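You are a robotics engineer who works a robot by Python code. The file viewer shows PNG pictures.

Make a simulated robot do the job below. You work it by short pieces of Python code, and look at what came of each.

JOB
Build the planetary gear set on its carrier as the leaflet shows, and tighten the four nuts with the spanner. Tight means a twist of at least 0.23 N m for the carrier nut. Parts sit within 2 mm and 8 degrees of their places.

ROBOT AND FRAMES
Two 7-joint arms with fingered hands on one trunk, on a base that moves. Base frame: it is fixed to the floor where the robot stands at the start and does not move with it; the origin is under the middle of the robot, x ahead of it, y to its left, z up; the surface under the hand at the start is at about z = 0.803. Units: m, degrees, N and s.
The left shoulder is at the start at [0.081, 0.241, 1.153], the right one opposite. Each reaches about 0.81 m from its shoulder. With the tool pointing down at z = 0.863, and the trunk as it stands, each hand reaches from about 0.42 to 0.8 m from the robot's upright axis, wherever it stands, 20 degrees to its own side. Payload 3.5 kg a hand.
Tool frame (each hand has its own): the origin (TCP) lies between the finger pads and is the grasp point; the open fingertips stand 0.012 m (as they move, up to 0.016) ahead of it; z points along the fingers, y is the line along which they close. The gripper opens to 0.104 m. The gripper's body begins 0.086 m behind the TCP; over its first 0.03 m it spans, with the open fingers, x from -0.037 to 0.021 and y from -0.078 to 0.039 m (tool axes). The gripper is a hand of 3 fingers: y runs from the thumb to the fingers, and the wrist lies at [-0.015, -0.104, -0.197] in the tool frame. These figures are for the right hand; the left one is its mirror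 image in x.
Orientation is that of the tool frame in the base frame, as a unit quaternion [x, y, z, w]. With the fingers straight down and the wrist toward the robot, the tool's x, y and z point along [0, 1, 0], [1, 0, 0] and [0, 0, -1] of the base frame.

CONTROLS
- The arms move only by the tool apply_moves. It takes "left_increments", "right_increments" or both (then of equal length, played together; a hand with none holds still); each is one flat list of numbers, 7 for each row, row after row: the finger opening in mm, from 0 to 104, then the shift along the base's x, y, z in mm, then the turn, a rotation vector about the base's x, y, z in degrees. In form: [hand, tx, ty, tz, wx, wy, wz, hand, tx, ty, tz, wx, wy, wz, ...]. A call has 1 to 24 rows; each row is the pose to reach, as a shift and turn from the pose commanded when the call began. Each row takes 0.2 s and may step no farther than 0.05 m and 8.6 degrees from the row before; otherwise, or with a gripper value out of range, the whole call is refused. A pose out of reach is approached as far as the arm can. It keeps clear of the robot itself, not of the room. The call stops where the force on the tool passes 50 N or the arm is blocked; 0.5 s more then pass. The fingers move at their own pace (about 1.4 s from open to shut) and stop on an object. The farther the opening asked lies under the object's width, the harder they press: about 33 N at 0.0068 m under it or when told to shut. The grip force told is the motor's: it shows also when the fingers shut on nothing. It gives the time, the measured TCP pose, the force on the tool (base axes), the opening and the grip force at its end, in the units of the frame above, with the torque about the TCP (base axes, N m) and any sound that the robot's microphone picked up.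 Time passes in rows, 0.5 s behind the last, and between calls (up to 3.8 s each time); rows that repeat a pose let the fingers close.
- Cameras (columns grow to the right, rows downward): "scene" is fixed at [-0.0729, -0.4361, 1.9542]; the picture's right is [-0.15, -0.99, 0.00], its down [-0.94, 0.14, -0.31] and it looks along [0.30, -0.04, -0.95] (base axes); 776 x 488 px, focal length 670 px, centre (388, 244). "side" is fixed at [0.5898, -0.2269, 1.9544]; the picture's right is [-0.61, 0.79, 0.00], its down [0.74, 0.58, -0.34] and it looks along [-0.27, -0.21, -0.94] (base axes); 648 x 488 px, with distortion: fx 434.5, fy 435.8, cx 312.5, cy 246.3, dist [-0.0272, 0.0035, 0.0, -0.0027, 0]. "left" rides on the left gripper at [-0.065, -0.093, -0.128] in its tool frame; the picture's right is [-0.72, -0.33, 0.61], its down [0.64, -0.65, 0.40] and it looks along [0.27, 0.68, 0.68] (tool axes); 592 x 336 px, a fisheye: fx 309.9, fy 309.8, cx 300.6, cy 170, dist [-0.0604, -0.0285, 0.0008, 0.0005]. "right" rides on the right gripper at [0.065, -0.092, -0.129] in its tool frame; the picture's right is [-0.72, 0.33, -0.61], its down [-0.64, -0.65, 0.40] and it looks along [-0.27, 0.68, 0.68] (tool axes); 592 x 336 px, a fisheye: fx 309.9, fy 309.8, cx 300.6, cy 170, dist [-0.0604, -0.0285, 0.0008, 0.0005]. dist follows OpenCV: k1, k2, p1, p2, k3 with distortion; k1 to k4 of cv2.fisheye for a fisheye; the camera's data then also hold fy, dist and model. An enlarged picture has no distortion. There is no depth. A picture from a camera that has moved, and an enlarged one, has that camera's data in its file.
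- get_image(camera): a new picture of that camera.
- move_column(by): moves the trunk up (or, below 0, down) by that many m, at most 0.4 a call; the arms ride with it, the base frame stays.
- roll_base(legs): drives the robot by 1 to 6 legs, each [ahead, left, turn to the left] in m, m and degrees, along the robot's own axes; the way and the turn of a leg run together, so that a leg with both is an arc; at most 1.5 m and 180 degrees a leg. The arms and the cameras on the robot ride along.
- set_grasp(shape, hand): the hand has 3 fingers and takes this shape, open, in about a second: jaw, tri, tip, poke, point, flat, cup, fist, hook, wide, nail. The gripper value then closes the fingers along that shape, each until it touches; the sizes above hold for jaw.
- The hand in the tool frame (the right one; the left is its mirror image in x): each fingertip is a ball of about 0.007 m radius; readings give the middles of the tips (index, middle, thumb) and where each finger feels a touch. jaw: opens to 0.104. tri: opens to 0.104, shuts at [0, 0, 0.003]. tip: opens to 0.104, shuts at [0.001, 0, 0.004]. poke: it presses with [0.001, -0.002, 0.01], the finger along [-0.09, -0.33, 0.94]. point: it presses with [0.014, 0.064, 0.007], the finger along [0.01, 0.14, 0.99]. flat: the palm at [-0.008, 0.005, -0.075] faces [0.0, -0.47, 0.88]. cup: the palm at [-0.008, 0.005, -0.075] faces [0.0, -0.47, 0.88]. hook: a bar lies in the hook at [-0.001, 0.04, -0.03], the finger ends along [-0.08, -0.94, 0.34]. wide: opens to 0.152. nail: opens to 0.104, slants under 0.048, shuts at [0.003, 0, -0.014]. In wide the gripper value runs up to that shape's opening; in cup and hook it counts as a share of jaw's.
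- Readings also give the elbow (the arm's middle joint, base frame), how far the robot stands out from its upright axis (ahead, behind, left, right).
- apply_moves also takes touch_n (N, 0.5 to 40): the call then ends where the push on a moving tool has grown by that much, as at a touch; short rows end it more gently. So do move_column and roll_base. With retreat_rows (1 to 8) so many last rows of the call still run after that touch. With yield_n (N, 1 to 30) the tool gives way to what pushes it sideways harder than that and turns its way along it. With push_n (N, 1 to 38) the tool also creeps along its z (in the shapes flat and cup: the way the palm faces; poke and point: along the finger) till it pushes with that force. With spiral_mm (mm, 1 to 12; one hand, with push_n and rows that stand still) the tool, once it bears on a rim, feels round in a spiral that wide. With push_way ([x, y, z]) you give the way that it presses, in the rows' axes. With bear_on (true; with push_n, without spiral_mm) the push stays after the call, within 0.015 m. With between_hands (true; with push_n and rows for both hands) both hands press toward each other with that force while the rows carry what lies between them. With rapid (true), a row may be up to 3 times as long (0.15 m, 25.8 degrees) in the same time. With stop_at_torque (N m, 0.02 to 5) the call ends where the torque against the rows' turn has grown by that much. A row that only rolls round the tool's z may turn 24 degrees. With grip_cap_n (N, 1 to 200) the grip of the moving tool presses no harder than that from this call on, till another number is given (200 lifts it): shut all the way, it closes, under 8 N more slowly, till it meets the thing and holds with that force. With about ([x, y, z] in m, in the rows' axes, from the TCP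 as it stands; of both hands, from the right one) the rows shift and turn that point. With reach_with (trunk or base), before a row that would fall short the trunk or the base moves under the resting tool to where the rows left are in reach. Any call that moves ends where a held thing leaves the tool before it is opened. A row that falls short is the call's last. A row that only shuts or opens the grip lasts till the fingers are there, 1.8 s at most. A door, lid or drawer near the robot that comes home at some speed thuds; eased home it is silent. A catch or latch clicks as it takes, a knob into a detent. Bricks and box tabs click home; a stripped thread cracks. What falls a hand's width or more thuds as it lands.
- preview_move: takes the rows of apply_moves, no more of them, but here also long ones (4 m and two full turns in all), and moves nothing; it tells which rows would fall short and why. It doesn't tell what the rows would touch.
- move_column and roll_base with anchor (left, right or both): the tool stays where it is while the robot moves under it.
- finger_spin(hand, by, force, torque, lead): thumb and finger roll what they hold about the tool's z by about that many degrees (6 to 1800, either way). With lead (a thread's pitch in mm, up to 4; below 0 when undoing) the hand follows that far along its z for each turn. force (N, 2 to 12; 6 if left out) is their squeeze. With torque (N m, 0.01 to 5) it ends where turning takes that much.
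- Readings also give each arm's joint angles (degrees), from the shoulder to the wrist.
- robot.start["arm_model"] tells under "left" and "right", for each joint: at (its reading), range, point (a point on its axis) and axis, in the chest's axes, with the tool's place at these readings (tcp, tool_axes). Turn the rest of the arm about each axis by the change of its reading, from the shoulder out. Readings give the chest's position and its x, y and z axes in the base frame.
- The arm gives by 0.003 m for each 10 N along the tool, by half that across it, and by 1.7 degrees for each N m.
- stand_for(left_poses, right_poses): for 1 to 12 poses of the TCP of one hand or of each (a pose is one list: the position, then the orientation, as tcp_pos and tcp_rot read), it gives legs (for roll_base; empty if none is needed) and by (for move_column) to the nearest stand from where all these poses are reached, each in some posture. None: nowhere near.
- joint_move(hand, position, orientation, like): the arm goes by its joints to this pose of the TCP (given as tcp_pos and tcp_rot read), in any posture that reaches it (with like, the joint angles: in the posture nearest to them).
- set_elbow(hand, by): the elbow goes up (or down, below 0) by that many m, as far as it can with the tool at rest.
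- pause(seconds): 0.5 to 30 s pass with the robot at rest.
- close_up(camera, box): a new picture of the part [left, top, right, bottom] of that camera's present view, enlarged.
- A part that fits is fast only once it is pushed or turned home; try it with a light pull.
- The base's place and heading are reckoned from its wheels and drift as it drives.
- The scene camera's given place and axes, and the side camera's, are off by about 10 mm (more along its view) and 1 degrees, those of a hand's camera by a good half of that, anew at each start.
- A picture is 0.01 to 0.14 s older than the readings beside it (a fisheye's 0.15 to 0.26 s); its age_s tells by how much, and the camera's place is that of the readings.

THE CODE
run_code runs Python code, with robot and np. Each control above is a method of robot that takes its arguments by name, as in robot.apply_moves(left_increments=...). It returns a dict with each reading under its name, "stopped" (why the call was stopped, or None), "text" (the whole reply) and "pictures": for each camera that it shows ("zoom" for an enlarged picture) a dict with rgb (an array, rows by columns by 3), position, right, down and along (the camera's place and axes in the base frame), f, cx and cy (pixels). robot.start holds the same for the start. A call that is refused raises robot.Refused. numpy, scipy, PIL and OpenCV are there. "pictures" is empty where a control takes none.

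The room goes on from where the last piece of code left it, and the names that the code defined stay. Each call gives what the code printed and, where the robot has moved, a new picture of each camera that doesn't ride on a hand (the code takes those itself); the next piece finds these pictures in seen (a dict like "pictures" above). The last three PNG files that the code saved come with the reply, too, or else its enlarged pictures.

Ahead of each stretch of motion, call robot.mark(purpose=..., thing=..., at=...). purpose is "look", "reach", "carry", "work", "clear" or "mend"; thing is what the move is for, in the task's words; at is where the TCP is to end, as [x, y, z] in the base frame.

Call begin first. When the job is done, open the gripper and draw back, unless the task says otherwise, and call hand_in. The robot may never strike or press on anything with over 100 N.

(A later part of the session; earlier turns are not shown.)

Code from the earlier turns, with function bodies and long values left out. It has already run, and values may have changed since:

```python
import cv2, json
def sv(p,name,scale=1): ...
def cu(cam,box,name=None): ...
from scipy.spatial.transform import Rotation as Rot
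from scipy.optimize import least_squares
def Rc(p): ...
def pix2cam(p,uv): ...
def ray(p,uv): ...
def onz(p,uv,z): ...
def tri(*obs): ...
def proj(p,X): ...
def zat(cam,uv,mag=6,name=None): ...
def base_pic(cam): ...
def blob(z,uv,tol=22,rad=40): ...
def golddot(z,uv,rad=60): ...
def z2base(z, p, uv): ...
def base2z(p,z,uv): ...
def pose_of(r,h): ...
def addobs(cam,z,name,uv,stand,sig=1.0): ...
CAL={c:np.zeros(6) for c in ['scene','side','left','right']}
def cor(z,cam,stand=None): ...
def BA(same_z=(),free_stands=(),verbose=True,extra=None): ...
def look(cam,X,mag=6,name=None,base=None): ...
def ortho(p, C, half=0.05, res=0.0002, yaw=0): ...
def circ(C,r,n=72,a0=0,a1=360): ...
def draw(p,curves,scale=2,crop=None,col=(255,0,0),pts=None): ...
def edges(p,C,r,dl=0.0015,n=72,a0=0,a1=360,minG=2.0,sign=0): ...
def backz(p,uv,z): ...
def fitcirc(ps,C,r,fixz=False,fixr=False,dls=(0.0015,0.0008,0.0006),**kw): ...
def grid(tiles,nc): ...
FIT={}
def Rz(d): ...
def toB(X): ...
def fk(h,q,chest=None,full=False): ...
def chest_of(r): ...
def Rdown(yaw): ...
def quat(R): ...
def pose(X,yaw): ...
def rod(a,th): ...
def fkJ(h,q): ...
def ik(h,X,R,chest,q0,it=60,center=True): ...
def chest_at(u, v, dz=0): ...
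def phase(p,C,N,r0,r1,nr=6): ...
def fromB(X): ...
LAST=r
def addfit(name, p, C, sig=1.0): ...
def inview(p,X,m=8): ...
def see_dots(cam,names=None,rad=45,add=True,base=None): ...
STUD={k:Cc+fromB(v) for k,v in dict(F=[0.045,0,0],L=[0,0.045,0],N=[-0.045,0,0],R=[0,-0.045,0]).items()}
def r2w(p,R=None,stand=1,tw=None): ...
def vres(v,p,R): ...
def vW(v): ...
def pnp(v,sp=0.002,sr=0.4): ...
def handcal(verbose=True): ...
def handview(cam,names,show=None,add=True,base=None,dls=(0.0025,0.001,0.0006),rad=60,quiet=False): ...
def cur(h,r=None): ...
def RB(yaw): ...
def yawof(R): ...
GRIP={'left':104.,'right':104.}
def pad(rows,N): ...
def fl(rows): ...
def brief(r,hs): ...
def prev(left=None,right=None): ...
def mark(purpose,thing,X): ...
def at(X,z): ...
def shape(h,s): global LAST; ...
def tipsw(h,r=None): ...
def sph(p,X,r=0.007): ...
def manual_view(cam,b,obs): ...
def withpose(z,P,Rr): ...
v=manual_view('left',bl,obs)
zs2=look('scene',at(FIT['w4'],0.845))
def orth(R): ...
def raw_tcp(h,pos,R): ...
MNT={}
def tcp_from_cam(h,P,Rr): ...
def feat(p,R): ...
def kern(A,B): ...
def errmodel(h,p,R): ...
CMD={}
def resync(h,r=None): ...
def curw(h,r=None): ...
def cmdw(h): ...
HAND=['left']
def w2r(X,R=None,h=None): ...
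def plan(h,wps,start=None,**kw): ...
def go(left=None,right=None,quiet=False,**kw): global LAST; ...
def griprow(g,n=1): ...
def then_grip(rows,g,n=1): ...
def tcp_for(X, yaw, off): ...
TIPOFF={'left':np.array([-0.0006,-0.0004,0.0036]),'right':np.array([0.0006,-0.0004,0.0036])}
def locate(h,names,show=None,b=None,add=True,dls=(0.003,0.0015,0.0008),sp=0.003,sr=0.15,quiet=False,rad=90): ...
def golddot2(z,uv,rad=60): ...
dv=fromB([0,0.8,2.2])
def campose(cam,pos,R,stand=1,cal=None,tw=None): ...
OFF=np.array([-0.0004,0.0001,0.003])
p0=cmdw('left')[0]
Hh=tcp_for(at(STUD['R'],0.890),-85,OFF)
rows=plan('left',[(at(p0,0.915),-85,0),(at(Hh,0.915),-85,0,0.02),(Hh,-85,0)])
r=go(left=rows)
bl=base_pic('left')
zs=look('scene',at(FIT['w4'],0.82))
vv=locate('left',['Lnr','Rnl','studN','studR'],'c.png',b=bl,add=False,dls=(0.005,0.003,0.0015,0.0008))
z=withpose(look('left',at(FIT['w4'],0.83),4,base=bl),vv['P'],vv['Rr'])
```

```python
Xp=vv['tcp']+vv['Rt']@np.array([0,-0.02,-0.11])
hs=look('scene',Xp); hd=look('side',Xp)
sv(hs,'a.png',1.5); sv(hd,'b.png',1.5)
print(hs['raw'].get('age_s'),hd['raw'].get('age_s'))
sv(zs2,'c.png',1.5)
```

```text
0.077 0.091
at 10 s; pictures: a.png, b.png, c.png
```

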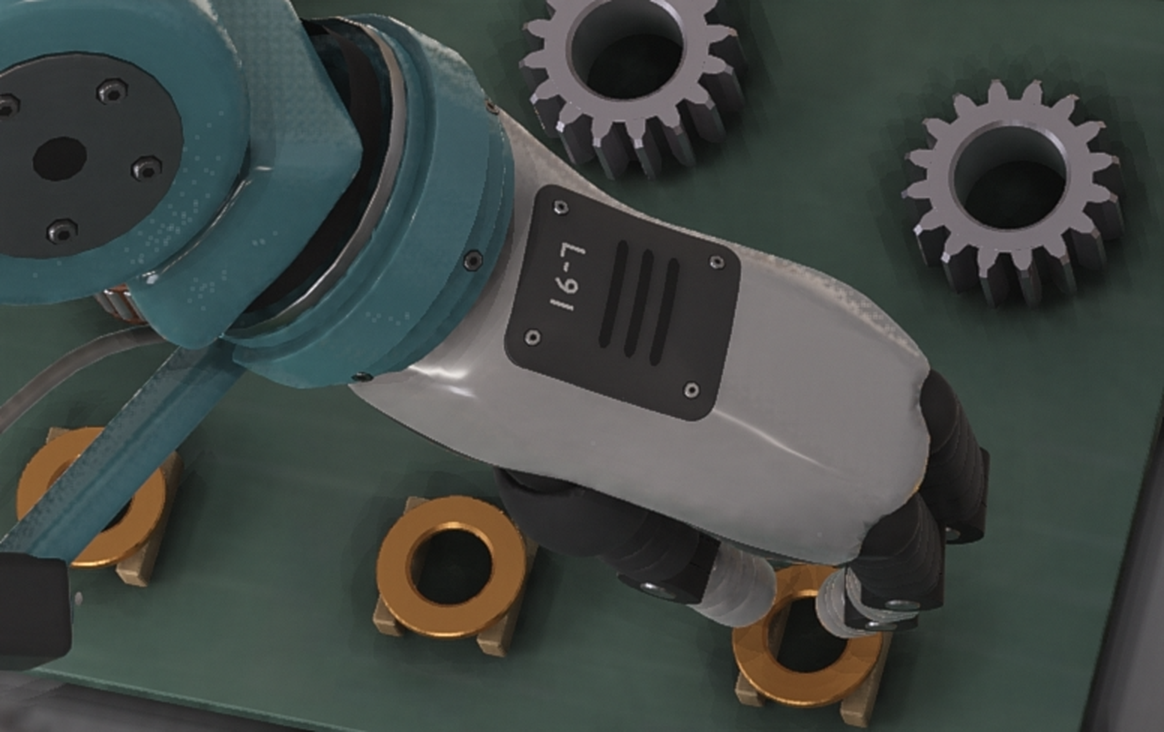

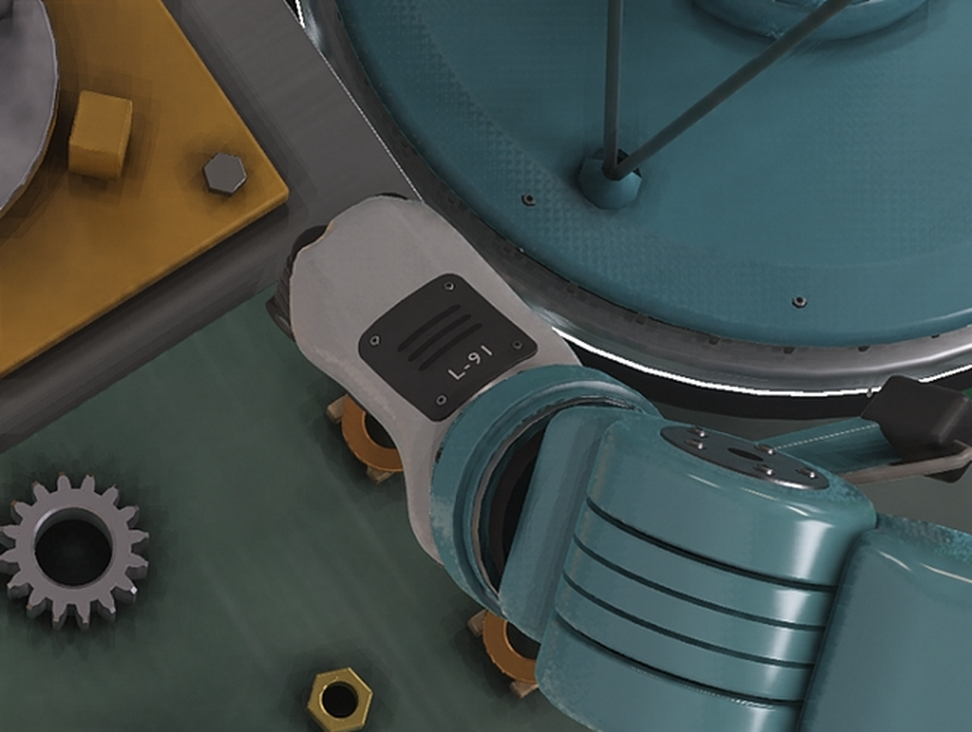

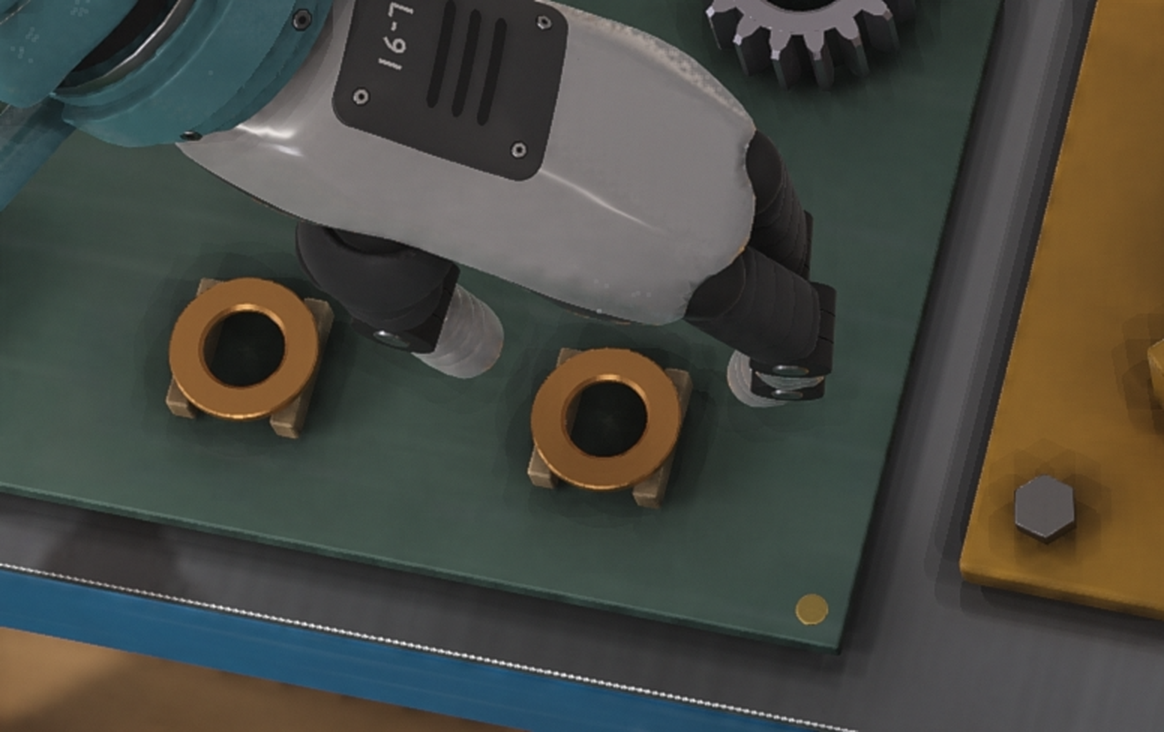

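```python
def screw(z,uv,rad=7):
    g=cv2.cvtColor(z['rgb'],cv2.COLOR_RGB2GRAY).astype(np.float32)
    dist=np.linalg.norm(z['position']-np.array([0.33,-0.4,0.95])); R_=0.0016*z['f']/dist
    c=np.array(uv,float)
    sm=cv2.GaussianBlur(g,(0,0),R_*0.8); H,W=g.shape
    if not (15<c[0]<W-15 and 15<c[1]<H-15): return None
    yy,xx=np.mgrid[:H,:W]
    dog=cv2.GaussianBlur(g,(0,0),R_*0.7)-cv2.medianBlur(g.astype(np.uint8),int(R_*2.2)*2+1)
    m=(xx-c[0])**2+(yy-c[1])**2<rad**2; k=np.argmax(np.where(m,dog,-1e9)); c=np.array([k%W,k//W],float)
    for it in range(4):
        rr=np.hypot(xx-c[0],yy-c[1]); ring=(rr>R_*1.35)&(rr<R_*1.8); bg=np.median(g[ring]); pk=np.percentile(g[rr<R_*1.1],70)
        if pk-bg<10: return None
        b=(rr<R_*1.45)&(g>bg+0.4*(pk-bg))
        pts=np.c_[xx[b],yy[b]].astype(np.float32)
        if len(pts)<8: return None
        hull=cv2.convexHull(pts); M=cv2.moments(hull)
        if M['m00']<5: return None
        c=np.array([M['m10'],M['m01']])/M['m00']
    return c
sS=[screw(hs,np.array(u)/1.5) for u in[(716,262),(691,389),(532,337),(560,207)]]
sD=[screw(hd,np.array(u)/1.5) for u in[(375,341),(449,286),(517,345),(441,400)]]
SC=[]
for a,b in zip(sS,sD):
    X,e=tri((hs,a),(hd,b)); SC.append(X); print(toB(X),round(e[0]*1e3,2),vv['Rt'].T@(X-vv['tcp']))
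SCR={'left':(np.array(SC)-vv['tcp'])@vv['Rt']}
# compare with the earlier scene picture, using the earlier hand-camera pose
p3,R3=tcp_from_cam('left',v['P'],v['Rr'])
for i,u in enumerate([(544,22),(518,149),(360,96)]):
    c=screw(zs2,np.array(u)/1.5); 
    if c is None: continue
    print(i,c,proj(zs2,p3+R3@SCR['left'][i])[0],proj(zs2,p3+R3@SCR['left'][i]-[0,0,0.004])[0])
```

```text
[ 0.4384 -0.1763  0.9603] 0.02 [ 0.0202  0.0017 -0.1162]
Traceback (most recent call last):
  File "code34", line 25, in <module>
    X,e=tri((hs,a),(hd,b)); SC.append(X); print(toB(X),round(e[0]*1e3,2),vv['Rt'].T@(X-vv['tcp']))
        ~~~^^^^^^^^^^^^^^^
  File "code6", line 24, in tri
    rs=[ray(p,uv) for p,uv in obs]
        ~~~^^^^^^
  File "code6", line 19, in ray
    return np.array(p['position']),(Rc(p)@pix2cam(p,uv)[0])
                                          ~~~~~~~^^^^^^
  File "code6", line 6, in pix2cam
    uv=np.array(uv,float).reshape(-1,2)
ValueError: cannot reshape array of size 1 into shape (2)
at 10 s; pictures: none, as the robot has not moved
```

```python
def screw(z,uv,rad=7,dist=None):
    G=cv2.cvtColor(z['rgb'],cv2.COLOR_RGB2GRAY).astype(np.float32); H,W=G.shape
    dist=np.linalg.norm(z['position']-np.array([0.33,-0.4,0.95])); R_=0.00125*z['f']/dist
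    c=np.array(uv,float); m=int(rad+4*R_+3)
    if not (m<c[0]<W-m-1 and m<c[1]<H-m-1): return None
    o=np.round(c).astype(int)-m; g=G[o[1]:o[1]+2*m+1,o[0]:o[0]+2*m+1]; up=4
    g=cv2.resize(g,None,fx=up,fy=up,interpolation=cv2.INTER_CUBIC); c=(c-o+0.5)*up-0.5; R_*=up
    yy,xx=np.mgrid[:g.shape[0],:g.shape[1]]
    k=int(R_*2.2); ky,kx=np.mgrid[-k:k+1,-k:k+1]; kr=np.hypot(kx,ky)
    A=((kr>0.5*R_)&(kr<1.0*R_)).astype(np.float32); B=((kr>1.3*R_)&(kr<1.9*R_)).astype(np.float32); Cn=(kr<0.3*R_).astype(np.float32)
    T=A/A.sum()-0.75*B/B.sum()-0.25*Cn/Cn.sum()
    resp=cv2.filter2D(np.minimum(g,np.median(g)+70),-1,T)
    mk=(xx-c[0])**2+(yy-c[1])**2<(rad*up)**2; kk=np.argmax(np.where(mk,resp,-1e9)); c=np.array([kk%g.shape[1],kk//g.shape[1]],float)
    if resp.ravel()[kk]<8: return None
    return (c+0.5)/up-0.5+o
sS=[screw(hs,np.array(u)/1.5) for u in[(716,262),(691,389),(532,337),(560,207)]]
sD=[screw(hd,np.array(u)/1.5) for u in[(375,341),(449,286),(517,345),(441,400)]]
print(sS,sD)
SC=[]
for a,b in zip(sS,sD):
    X,e=tri((hs,a),(hd,b)); SC.append(X); print(toB(X),round(e[0]*1e3,2),vv['Rt'].T@(X-vv['tcp']))
SCR={'left':(np.array(SC)-vv['tcp'])@vv['Rt']}
p3,R3=tcp_from_cam('left',v['P'],v['Rr'])
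for i,u in enumerate([(544,22),(518,149),(360,96)]):
    c=screw(zs2,np.array(u)/1.5,3); 
    if c is None: continue
    print(i,c,proj(zs2,p3+R3@SCR['left'][i])[0],proj(zs2,p3+R3@SCR['left'][i]-[0,0,0.004])[0])
```

```text
[array([477.625, 174.125]), array([460.875, 259.625]), array([354.875, 224.375]), array([373.375, 137.375])] [array([249.375, 226.375]), array([298.875, 189.875]), array([344.375, 229.125]), array([293.625, 266.125])]
[ 0.4385 -0.1764  0.9603] 0.03 [ 0.0202  0.0018 -0.1162]
[ 0.4139 -0.1782  0.9603] 0.04 [-0.0045  0.0014 -0.1161]
[ 0.4119 -0.1532  0.978 ] 0.01 [-0.0044 -0.0236 -0.1339]
[ 0.4365 -0.1516  0.9783] 0.05 [ 0.0203 -0.023  -0.1343]
1 [345.625  99.625] [348.9527  97.0544] [351.3081 102.5496]
2 [240.125  64.125] [243.433   61.2687] [246.2036  66.9761]
at 10 s; pictures: none, as the robot has not moved
```

```python
GA=[]  # gauge log
def gauge(h,guess=None,rad=16,quiet=False,show=None,add=True):
    p,R=cmdw(h); R=raw_R(h)
    if guess is not None: p=guess
    Xs=p+SCR[h]@R.T; obs=[];zs_=[]
    for cam in('scene','side'):
        z=look(cam,Xs.mean(0)); zs_.append(z); uv=proj(z,Xs)
        # common shift first
        cand=[screw(z,u,rad*z['f']/4000) for u in uv]
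        sh=[c-u for c,u in zip(cand,uv) if c is not None]
        if not sh: continue
        sc=[sum(np.linalg.norm(s-t)<2.0 for t in sh) for s in sh]; s0=sh[int(np.argmax(sc))]
        if max(sc)<2: continue
        for i,u in enumerate(uv):
            c=screw(z,u+s0,2.5)
            if c is not None: obs.append((z,i,c,cam))
    def ap(x): return p+x[:3],Rot.from_rotvec(x[3:]).as_matrix()@R
    def f(x):
        P,Rr=ap(x); return np.r_[np.concatenate([(proj(z,P+Rr@SCR[h][i])[0]-c)/0.35 for z,i,c,_ in obs]),x[:3]/0.003,x[3:]/np.radians(0.08)]
    if not obs: print('no screws seen'); return None
    s=least_squares(f,np.zeros(6),x_scale=1e-3,loss='soft_l1',f_scale=2); P,Rr=ap(s.x)
    ns={c:sum(o[3]==c for o in obs) for c in('scene','side')}
    pf,_=fk(h,LAST[h+'_joint angles'],chest_of(LAST)); pr_=cur(h)[0]
    g=dict(h=h,tcp=P,Rt=Rr,read=pr_,fk=pf,cmd=CMD[h][0].copy(),ns=ns,t=LAST['clock'])
    if not quiet: print(' gauge',ns,'rms px',round(float(np.sqrt(np.mean(f(s.x)[:-6]**2))*0.35),2),'TRUE',np.round(toB(P)*1e3,2),'yaw',round(yawof(Rr),2),'| -read',np.round(toB(P-pr_)*1e3,1),'-fk',np.round(toB(P-pf)*1e3,1),'-cmd',np.round(toB(P-CMD[h][0])*1e3,1))
    if show: sv(np.hstack([draw(z,[circ(X,0.002,12) for X in P+SCR[h]@Rr.T],2,(Xs.mean(0),240)) for z in zs_]),show)
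    if add and min(ns.values())>=2: GA.append(g)
    return g
def raw_R(h):
    Rf=orth(fk(h,LAST[h+'_joint angles'],chest_of(LAST))[1]); return orth(Rf+cur(h)[1]+CMD[h][1])
g=gauge('left',guess=vv['tcp'],show='a.png')
def errmodel(h,p,R):
    gs=[g for g in GA if g['h']==h]
    if not gs:
        return np.zeros(3)
    A=np.array([feat(g['cmd'],g['Rt']) for g in gs]); Y=np.array([g['tcp']-g['cmd'] for g in gs])
    return (kern(feat(p,R)[None],A)@np.linalg.solve(kern(A,A)+0.0005**2*np.eye(len(A)),Y))[0]
CMD['left']=(CMD['left'][0],RB(-85))
zs=look('scene',FIT['w4']); W4,_,q=fitcirc([zs],FIT['w4'],0.01492,fixz=True,fixr=True,dls=(0.002,0.001,0.0006)); print(toB(W4),q)
G=tcp_for(at(W4,0.835),-4,TIPOFF['left'])
rows=plan('left',[(G,-4,42)]); prev(left=rows)
for n in['w3','w1']:
    rows=plan('left',[(G,-4,42),(at(FIT[n],0.817),-4,42)]); prev(left=rows)
ch=chest_of(LAST); print(ik('left',G,RB(-4),ch,LAST['left_joint angles']))
```

```text
gauge {'scene': 4, 'side': 4} rms px 0.15 TRUE [ 417.89 -177.    844.4 ] yaw -84.99 | -read [ 1.7 -6.5 -3.9] -fk [ 0.6 -4.6 -3.4] -cmd [ 1.2 -5.6 -3.7]
[ 0.4182 -0.1761  0.8133] (72, 0.077, 0.69)
12 rows: every row is in reach
left fingertips at the last pose, as now bent (base frame): [[0.342, -0.306, 0.837], [0.334, -0.292, 0.888], [0.324, -0.297, 0.838]]
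13 rows: every row is in reach
left fingertips at the last pose, as now bent (base frame): [[0.366, -0.238, 0.815], [0.358, -0.223, 0.866], [0.348, -0.229, 0.816]]
17 rows: every row is in reach
left fingertips at the last pose, as now bent (base frame): [[0.417, -0.096, 0.816], [0.409, -0.082, 0.867], [0.399, -0.087, 0.817]]
(array([ 57.7968,  54.9683, -72.7899, 138.0385,  25.5327, -83.8501,  73.6469]), np.float64(1.824456467040714e-05), np.float64(5.961474414315518), 4, array([0.2538, 0.0287, 1.0267]))
at 10 s; pictures: scene, side, a.png
```

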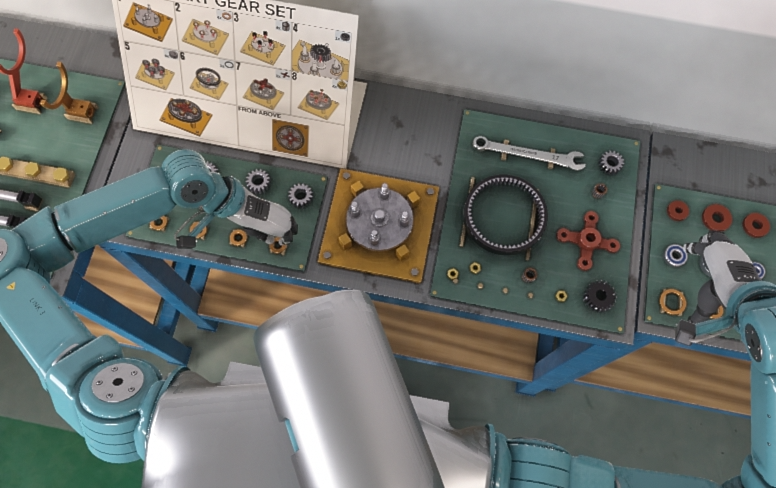

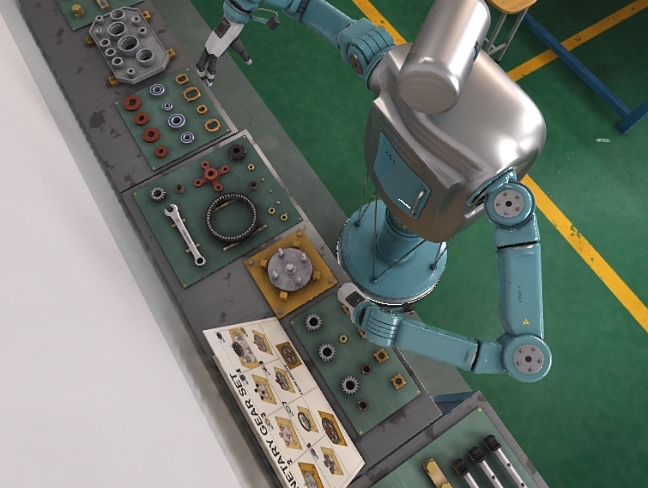

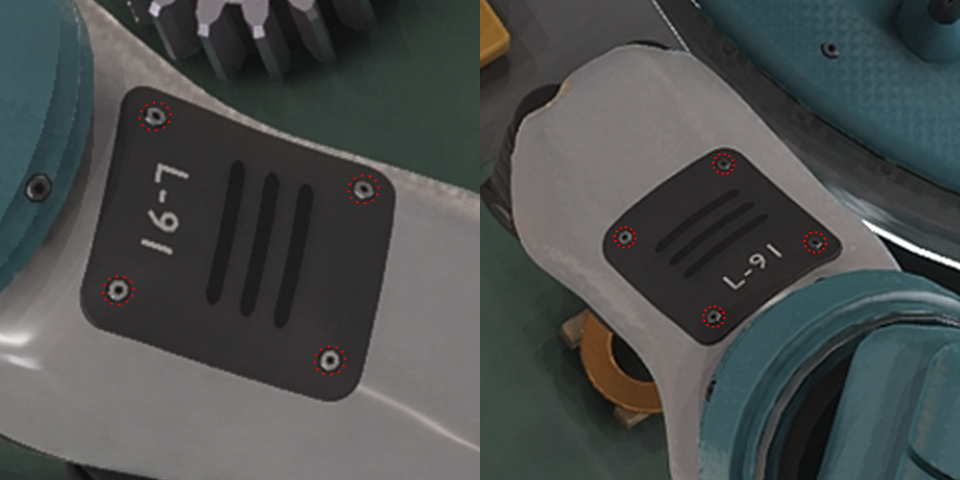

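```python
import inspect
def timing(L,ease=True):
    N=max(1,int(np.ceil(L)))
    while True:
        w=np.ones(N)
        if ease and N>=2:
            k=np.arange(N); dec=np.array([0.07,0.3,0.65]+[1]*30)[N-1-k] if N>=3 else np.array([1,0.25])
            w=np.minimum(np.minimum(1,(k+1)*0.45),dec)
        if L/w.sum()*w.max()<=1.0: return np.cumsum(w)/w.sum()*L
        N+=1
def plan(h,wps,vmax=0.045,wmax=8.2,blend=0.04,start=None,ease=True,minrows=3):
    HAND[0]=h
    p0,R0_=start if start is not None else CMD[h]
    P=[p0];Rs=[R0_];G=[GRIP[h]];Bl=[0]
    for w in wps:
        X,Rw,g=w[:3]
        R=Rs[-1] if Rw is None else (RB(Rw) if np.isscalar(Rw) else Rw)
        p=w2r(X,R,h)[0]
        P.append(p);Rs.append(R);G.append(G[-1] if g is None else g);Bl.append(w[3] if len(w)>3 else blend)
    P=np.array(P); n=len(P)
    rv=[np.zeros(3)]+[np.degrees(Rot.from_matrix(R@R0_.T).as_rotvec()) for R in Rs[1:]]
    Sx=np.c_[np.array(G),(P-p0)*1000,np.array(rv)]
    dense=[Sx[0]]; tt=np.linspace(0,1,20)[1:]
    for i in range(1,n):
        s0=dense[-1]
        if i<n-1:
            la=np.linalg.norm(P[i]-P[i-1])+1e-9; lb=np.linalg.norm(P[i+1]-P[i])+1e-9
            a=Sx[i]+(Sx[i-1]-Sx[i])*min(Bl[i]/la,0.5); b=Sx[i]+(Sx[i+1]-Sx[i])*min(Bl[i]/lb,0.5)
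            dense+=[s0+(a-s0)*t for t in tt]+[(1-t)**2*a+2*t*(1-t)*Sx[i]+t*t*b for t in tt]
        else: dense+=[s0+(Sx[i]-s0)*t for t in tt]
    D=np.array(dense); dd=np.diff(D,axis=0)
    c=np.maximum(np.linalg.norm(dd[:,1:4],axis=1)/(vmax*1000),np.linalg.norm(dd[:,4:],axis=1)/wmax)+1e-9
    s=np.r_[0,np.cumsum(c)]; L=s[-1]
    t=timing(L,ease)
    if ease and len(t)<minrows: t=np.array([0.55,0.93,1.0])*L
    return np.stack([np.interp(t,s,D[:,k]) for k in range(7)],1)
GRIP['left']=20
G=tcp_for(at(W4,0.830),-4,TIPOFF['left'])
mark('mend','washer',G)
rows=plan('left',[(G,-4,42)]); rows[:,0]=np.minimum(42,20+8*np.arange(1,len(rows)+1)); print(len(rows))
r=go(left=rows)
g=gauge('left',show='a.png')
bl=base_pic('left'); sv(bl,'b.png',2)
```

```text
13
  read-cmd [-2.2 -0.5 -1.2]
left t=13.4 B=[ 416.4 -176.   832.4] yaw=-3.7 tilt=[-0.2 -0.1] F=[ 0.  -0.4  0.6] T=[0.03 0.02 0.01] open=41.5 gf=0.0 q=[51.4, 55.1, -66.6, 138.3, 24.2, -84.1, 70.6]
  > left joints allow a turn about the tool's z of: [250.0, -80.0]
 gauge {'scene': 3, 'side': 4} rms px 0.2 TRUE [ 416.18 -175.29  832.75] yaw -3.84 | -read [ 0.9 -4.6 -3.1] -fk [-0.5 -4.4 -3. ] -cmd [-1.3 -5.  -4.3]
at 13 s; pictures: scene, side, a.png, b.png
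```

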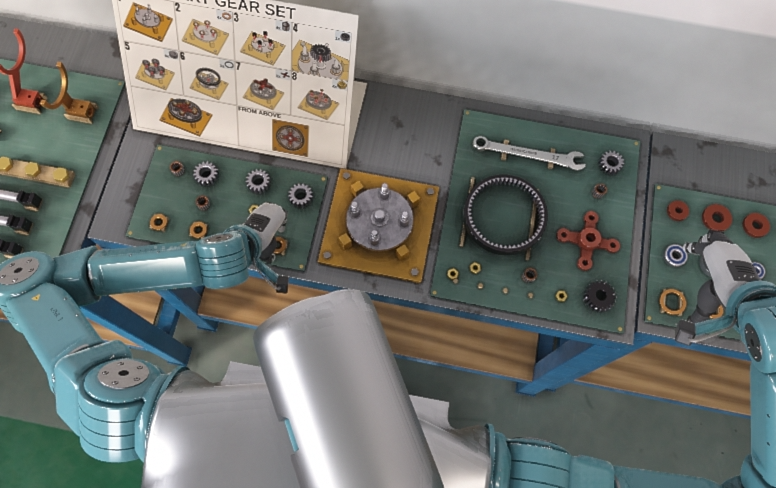

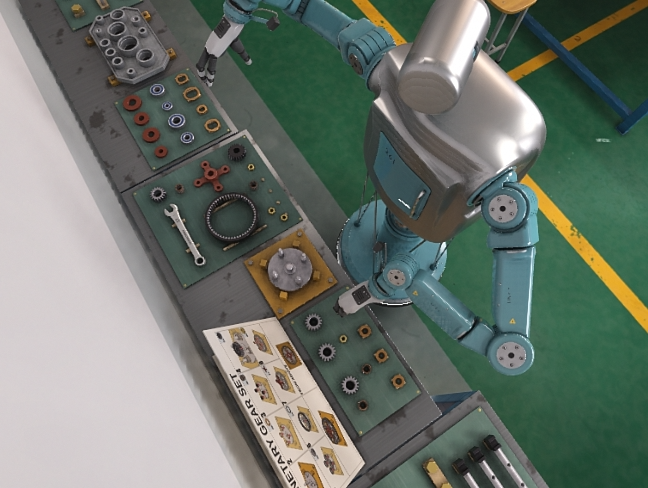

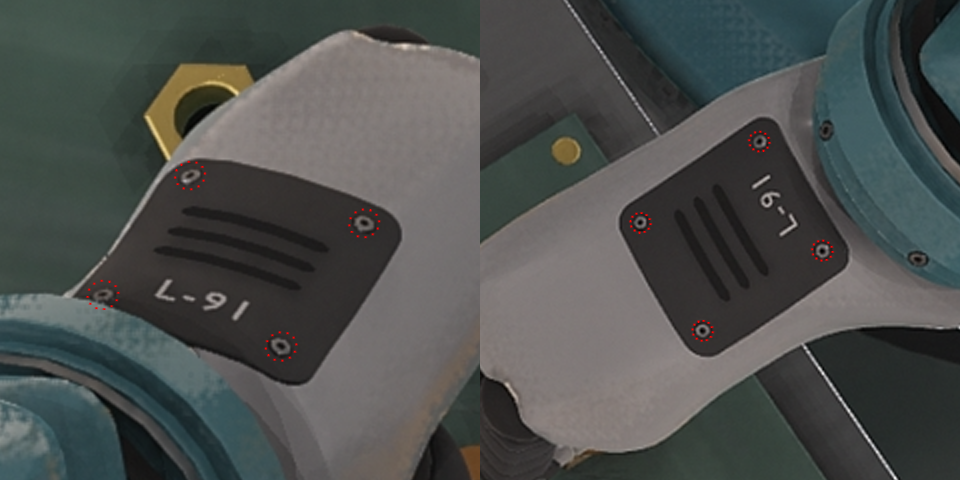

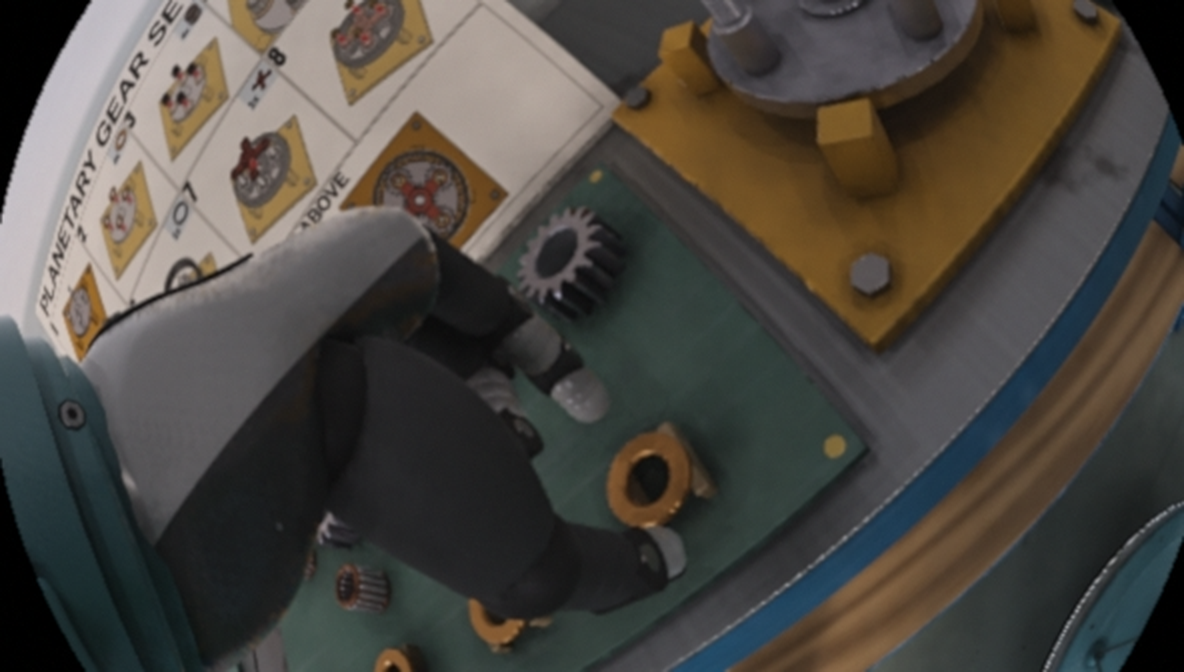

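```python
def mv(h,g,X,Rw=None,op=None,via=(),**kw):
    """rows that take the gauged TCP g to world point X (pure increments from the gauge)"""
    R=CMD[h][1] if Rw is None else (RB(Rw) if np.isscalar(Rw) else Rw)
    global errmodel
    em=errmodel; e0=g['tcp']-CMD[h][0]; b=em(h,*CMD[h])
    errmodel=lambda h_,p,R_: em(h_,p,R_)-b+e0
    try: rows=plan(h,list(via)+[(X,R,op)],**kw)
    finally: errmodel=em
    return rows
TIPOFF['left']=np.array([-0.0003,0.0,0.0036])
G=at(tcp_for(W4,-4,TIPOFF['left']),0.8164)
rows=mv('left',g,G,None,40,vmax=0.012); print(rows)
r=go(left=then_grip(rows,0),grip_cap_n=4); print(r['left_fingertips'])
g=gauge('left')
def gcam(h,g): return g['tcp']+g['Rt']@MNT[h][0],g['Rt']@MNT[h][1]
def hlook(h,g,X,mag=4):
    b=base_pic(h); return withpose(look(h,X,mag,base=b),*gcam(h,g))
z=hlook('left',g,W4,5); sv(draw(z,[circ(at(W4,0.8148),0.015,36)],1.5),'a.png')
zd=look('side',W4); sv(draw(zd,[],4,(W4,400)),'b.png')
```

```text
[[ 40.9      0.9565  -0.6477  -8.998    0.       0.       0.    ]
 [ 40.14     1.6174  -1.0953 -15.2148   0.       0.       0.    ]
 [ 40.       1.7392  -1.1777 -16.36     0.       0.       0.    ]]
  read-cmd [-2.5  1.  -1.5]
left t=15.2 B=[ 415.9 -174.8  815. ] yaw=-3.7 tilt=[-0.2 -0.1] F=[ 0.6 -0.3  1.1] T=[0.01 0.   0.02] open=25.3 gf=4.0 q=[49.5, 54.8, -67.6, 136.3, 21.6, -81.7, 70.5]
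  > left_touch: [[0.0015, 0.0147, 0.0039], -, [-0.001, -0.015, 0.0031]]
  > left joints allow a turn about the tool's z of: [250.0, -40.0]
[[-0.0006, 0.0202, 0.0036], [0.0083, -0.0027, -0.0494], [-0.0003, -0.0214, 0.0037]]
 gauge {'scene': 3, 'side': 4} rms px 0.17 TRUE [ 417.6  -175.15  815.96] yaw -3.9 | -read [ 0.5 -5.4 -3.2] -fk [-0.4 -4.4 -3.5] -cmd [-1.9 -4.4 -4.7]
at 15 s; pictures: scene, side, a.png, b.png
```

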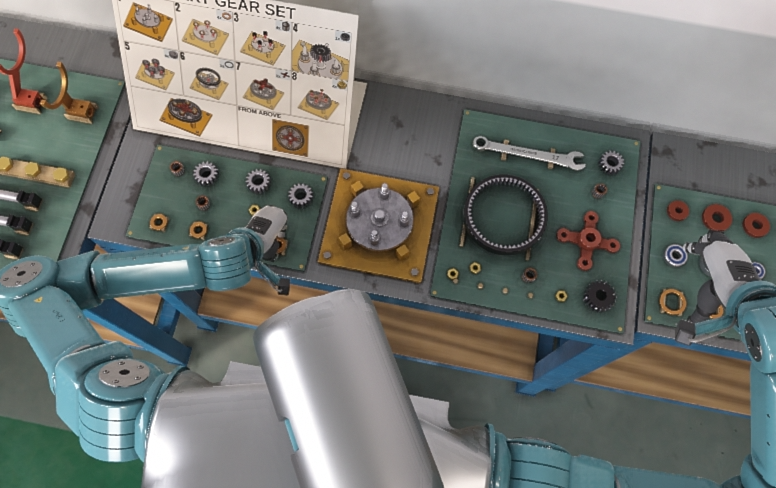

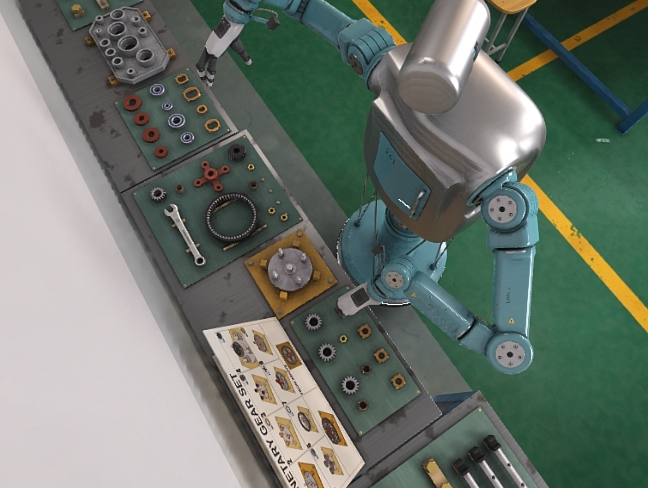

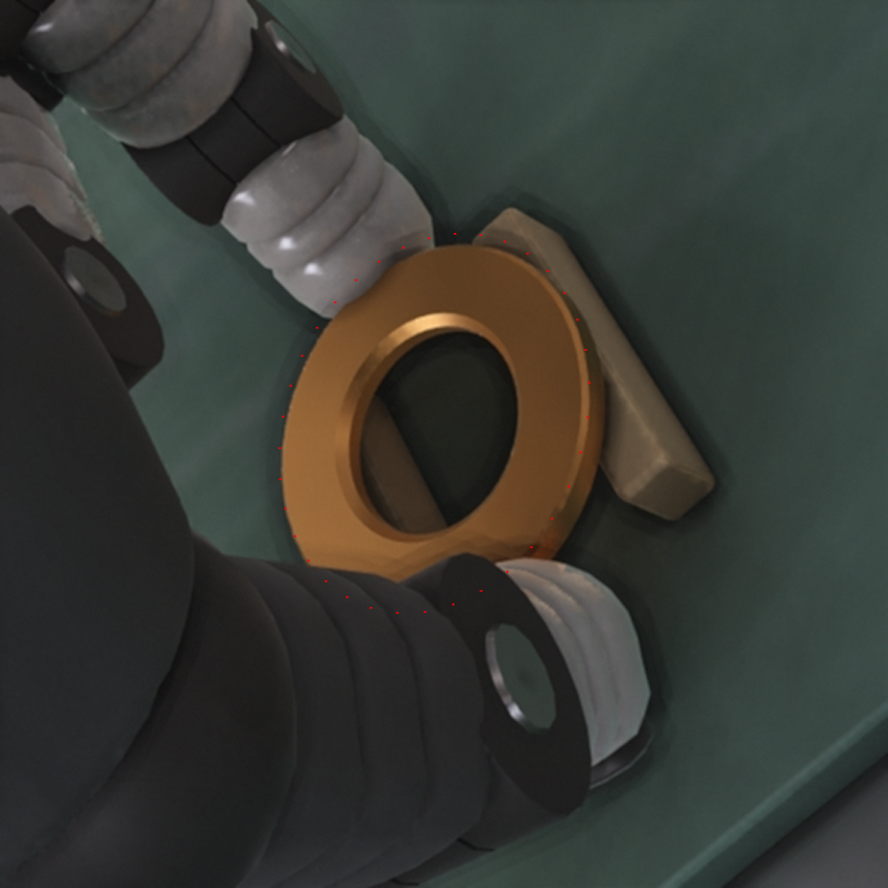

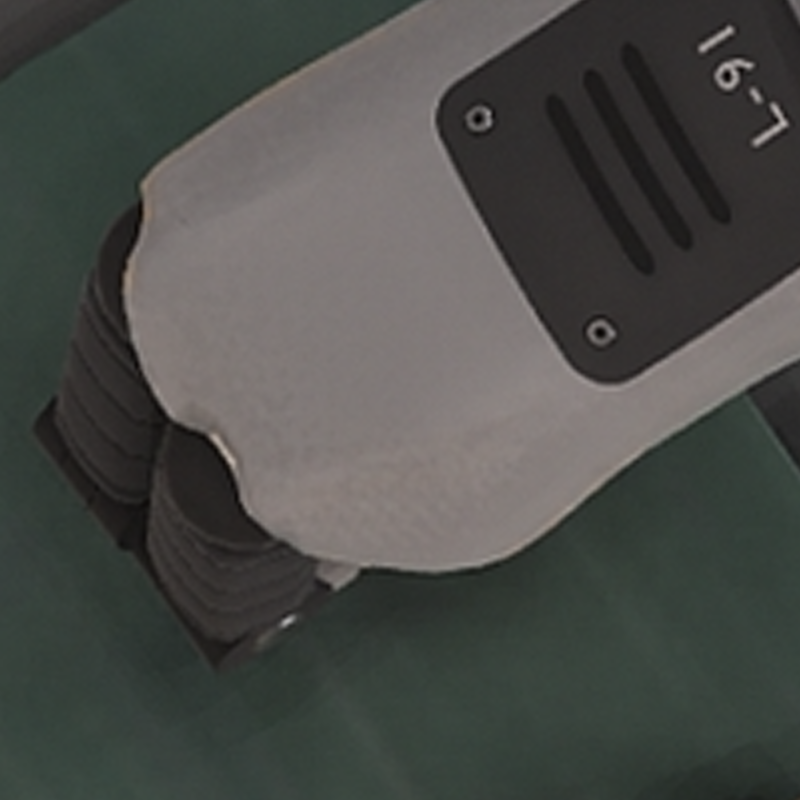

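```python
OFF=np.array([0.0,-0.0003,0.0027])
def lift_then(h,wps,pre=(2,6,13,22),**kw):
    """gentle straight lift, then on along the waypoints"""
    p,R=CMD[h]; up=np.array([0,0,pre[-1]/1000])
    rows=plan(h,wps,start=(p+up,R),**kw); rows[:,3]+=pre[-1]
    return np.vstack([[[GRIP[h],0,0,z_,0,0,0] for z_ in pre],rows])
p0=cmdw('left')[0]
Hh=tcp_for(at(STUD['R'],0.890),-4,OFF)
mark('carry','washer',tcp_for(at(STUD['R'],0.843),-4,OFF))
rows=lift_then('left',[(at(p0,0.912),-4,0),(at(Hh,0.912),-4,0,0.02),(Hh,-4,0)]); print(len(rows))
r=go(left=rows); print(r['left_fingertips'])
g=gauge('left',show='b.png')
z=hlook('left',g,g['tcp']-[0,0,0.008],4); sv(draw(z,[circ(STUD[k],0.004,24) for k in STUD]+[circ(g['tcp']+g['Rt']@(OFF-[0,0,0.0015]),0.015,36)],1.5),'a.png')
```

```text
14
  read-cmd [-1.4 -0.7 -2.3]
left t=18.5 B=[ 496.4 -393.   890.4] yaw=-3.9 tilt=[-0.2 -0.1] F=[ 0.2 -0.2 -0.8] T=[-0.01  0.02  0.  ] open=25.5 gf=4.1 q=[74.1, 9.0, -74.9, 104.0, 29.8, -98.4, 75.6]
  > left_touch: [[-0.0004, 0.0159, 0.0043], -, [0.0001, -0.0143, 0.0027]]
  > left joints allow a turn about the tool's z of: [160.0, -100.0]
[[-0.0006, 0.0202, 0.0036], [0.0088, -0.0027, -0.0553], [-0.0004, -0.0196, 0.0026]]
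 gauge {'scene': 4, 'side': 4} rms px 0.44 TRUE [ 498.23 -393.21  891.49] yaw -3.87 | -read [ 0.8 -4.3 -2.5] -fk [ 0.7 -3.5 -3.5] -cmd [-0.7 -5.  -4.8]
at 19 s; pictures: scene, side, b.png, a.png
```

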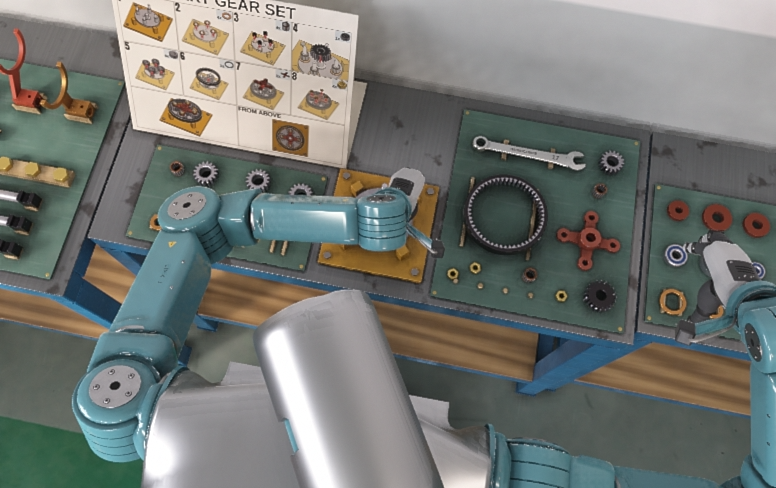

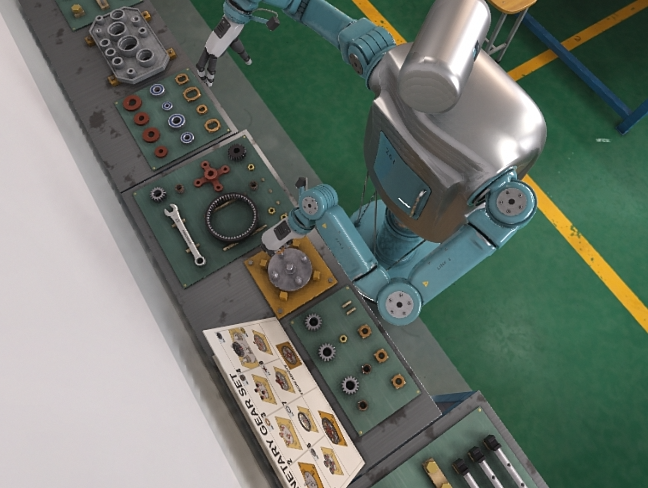

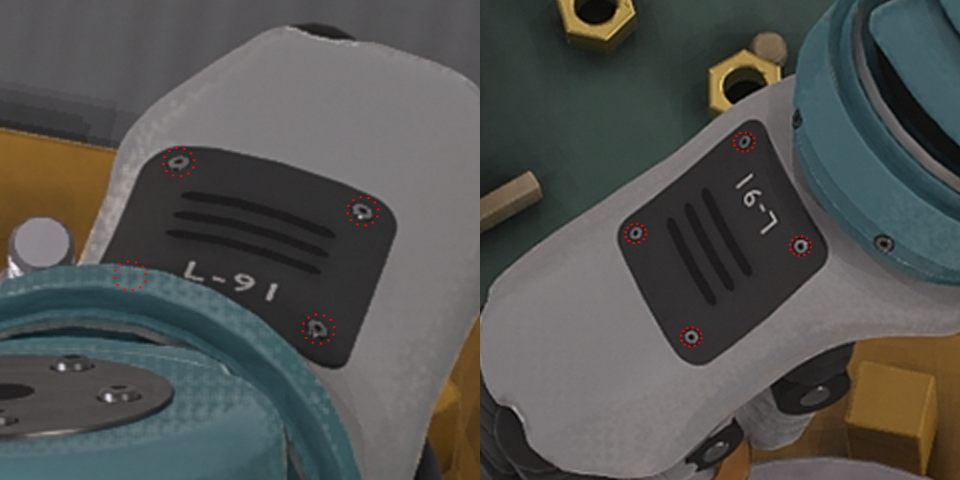

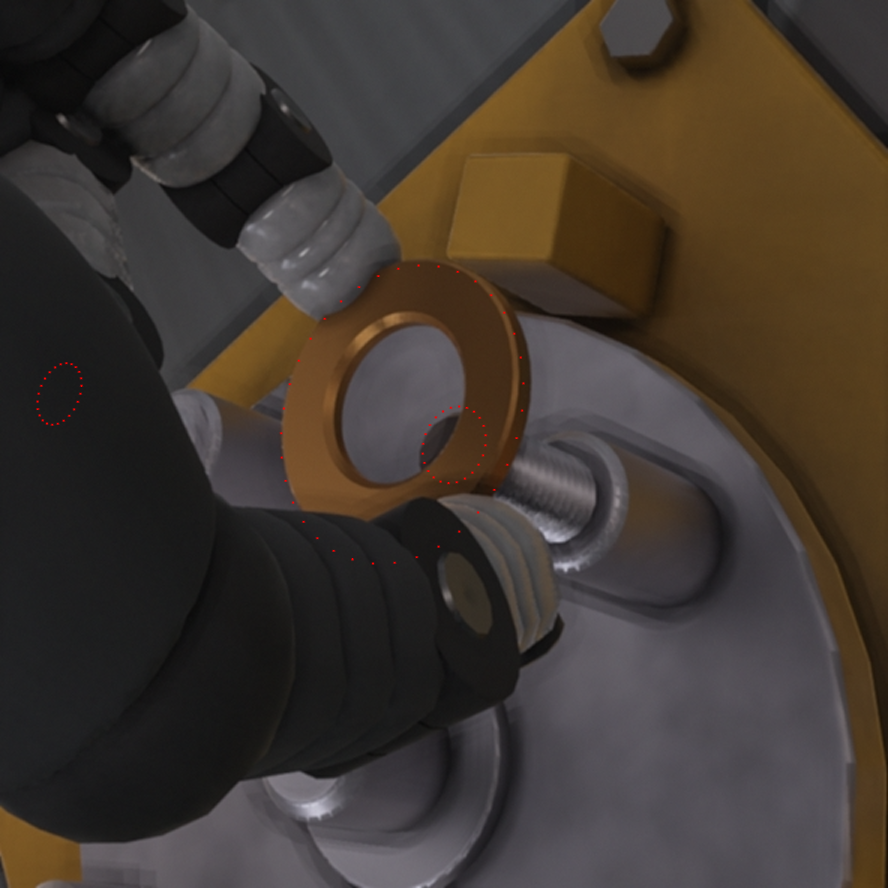

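```python
def fitring(z,C,rings,R0=None,dls=(0.0015,0.0008,0.0005),tilt_sd=6,prior=None,n=90):
    """rings: (radius, dz) of concentric circles; gives centre and axis"""
    x=np.r_[C,0,0].astype(float); x0=x.copy(); o=np.array(z['position']); Rz_=Rc(z)
    def frame(x): return Rot.from_rotvec([x[3],x[4],0]).as_matrix()
    def local(x):
        Q=frame(x); q=dict(z); q['position']=Q.T@(o-x[:3]); q['right'],q['down'],q['along']=(Q.T@Rz_).T; return q
    z['lab']=z.get('lab',cv2.GaussianBlur(cv2.cvtColor(z['rgb'],cv2.COLOR_RGB2LAB).astype(np.float32),(0,0),0.7))
    for dl in dls:
        q=local(x); E=[edges(q,[0,0,rg[1]],rg[0],min(dl,rg[2]) if len(rg)>2 else dl,n=n) for rg in rings]
        def f(y):
            q=local(y); res=[(np.linalg.norm(backz(q,e,rg[1])[:,:2],axis=1)-rg[0])/0.0001 for rg,e in zip(rings,E) if len(e)]
            pr_=prior(y) if prior else (y[:3]-x0[:3])/0.002
            return np.r_[np.concatenate(res),pr_,y[3:]/np.radians(tilt_sd)]
        s=least_squares(f,x,x_scale=[1e-3]*3+[0.02]*2,loss='cauchy',f_scale=1.2); x=s.x
    rr=np.abs(f(x)[:sum(len(e) for e in E)]); Q=frame(x)
    curves=[circ([0,0,rg[1]],rg[0],36)@Q.T+x[:3] for rg in rings]
    return x[:3],Q,(len(rr),round(float(np.median(rr))*0.1,3),round(float(np.mean(rr<2)),2)),curves
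# washer edge radii from one that still lies on its sticks
zs=look('scene',FIT['w3']); zd=look('side',FIT['w3'])
for r0 in(0.0092,0.0145):
    print(fitcirc([zs,zd],at(FIT['w3'],0.8148),r0,fixz=True,dls=(0.0005,0.0004)))
Cw=g['tcp']+g['Rt']@(OFF-[0,0,0.0015])
for r0 in(0.0092,0.0145): 
    c,rr,q=fitcirc([z],Cw,r0,fixz=True,dls=(0.001,0.0005,0.0004)); print(g['Rt'].T@(c-g['tcp']),rr,q)
c,Q,q,cv_=fitring(z,Cw,[(0.0092,0,0.0008),(0.0146,0,0.0008)]); print(g['Rt'].T@(c-g['tcp']),np.degrees(Rot.from_matrix(Q).as_rotvec()),q)
sv(draw(z,cv_,3,(c,420)),'a.png')
```

```text
(array([ 0.3586, -0.2382,  0.8148]), np.float64(0.008946597035824297), (116, 0.127, 0.71))
(array([ 0.3584, -0.238 ,  0.8148]), np.float64(0.014811023190973757), (124, 0.08, 0.8))
[-0.0004  0.0002  0.0012] 0.008206246833058891 (72, 0.046, 0.83)
[-0.0002  0.0005  0.0012] 0.014669369492232487 (72, 0.079, 0.86)
[0.0014 0.0013 0.004 ] [-1.0569 -5.7454  0.    ] (179, 0.167, 0.56)
at 19 s; pictures: a.png
```

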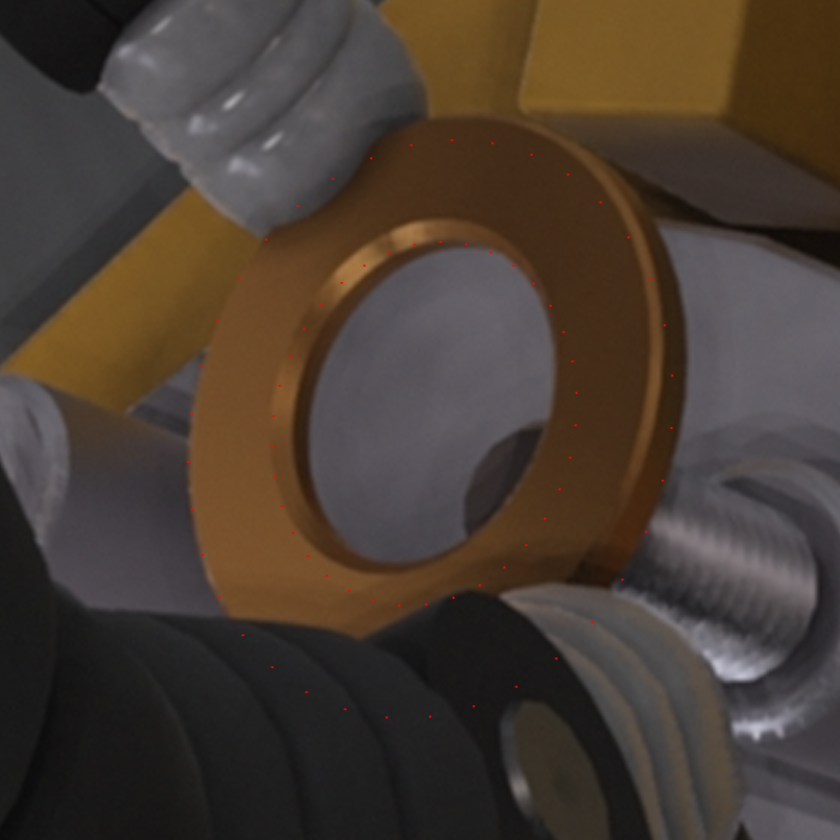

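```python
OFF=np.array([-0.0003,0.0003,0.0027])
E=at(tcp_for(STUD['R'],-4,OFF),0.8465)
rows=mv('left',g,E,None,0,via=[(at(E,0.882),None,0,0.004)],vmax=0.012); print(rows)
r=go(left=rows,touch_n=3)
g=gauge('left')
z=hlook('left',g,g['tcp']-[0,0,0.005],4); sv(z,'a.png',1.5)
```

```text
[[  0.      -0.1956   0.7128  -4.5793   0.       0.       0.    ]
 [  0.      -0.3922   1.4532 -13.8114   0.       0.       0.    ]
 [  0.      -0.3626   1.4027 -24.1193   0.       0.       0.    ]
 [  0.      -0.3331   1.3522 -34.4271   0.       0.       0.    ]
 [  0.      -0.314    1.3194 -41.1272   0.       0.       0.    ]
 [  0.      -0.3051   1.3043 -44.2196   0.       0.       0.    ]
 [  0.      -0.303    1.3007 -44.9411   0.       0.       0.    ]]
  (resync)
  read-cmd [-0.7  0.5 -1.3]
left t=21.4 B=[ 496.6 -391.4  845.3] yaw=-3.7 tilt=[-0.2 -0.1] F=[-0.3  0.5  1. ] T=[-0.05  0.   -0.01] open=18.0 gf=2.8 q=[70.7, 10.2, -79.0, 102.1, 26.0, -93.2, 77.3]
  > left_touch: [-, [0.0036, 0.0005, -0.0308], [0.0, -0.0088, 0.001]]
  > left joints allow a turn about the tool's z of: [150.0, -100.0]
  > stopped in row 7 (left hand): the force on the tool changed by as much as was asked; the commanded pose now lies on the row's line, as far along as the tool got
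  STOPPED stopped in row 7 (left hand): the force on the tool changed by as much as was asked; the commanded pose now lies on the row's line, as far along as the tool got
 gauge {'scene': 3, 'side': 4} rms px 0.16 TRUE [ 496.89 -391.67  847.11] yaw -3.78 | -read [-0.6 -5.1 -3. ] -fk [ 0.4 -4.  -3.1] -cmd [-0.1 -4.6 -3. ]
at 21 s; pictures: scene, side, a.png
```

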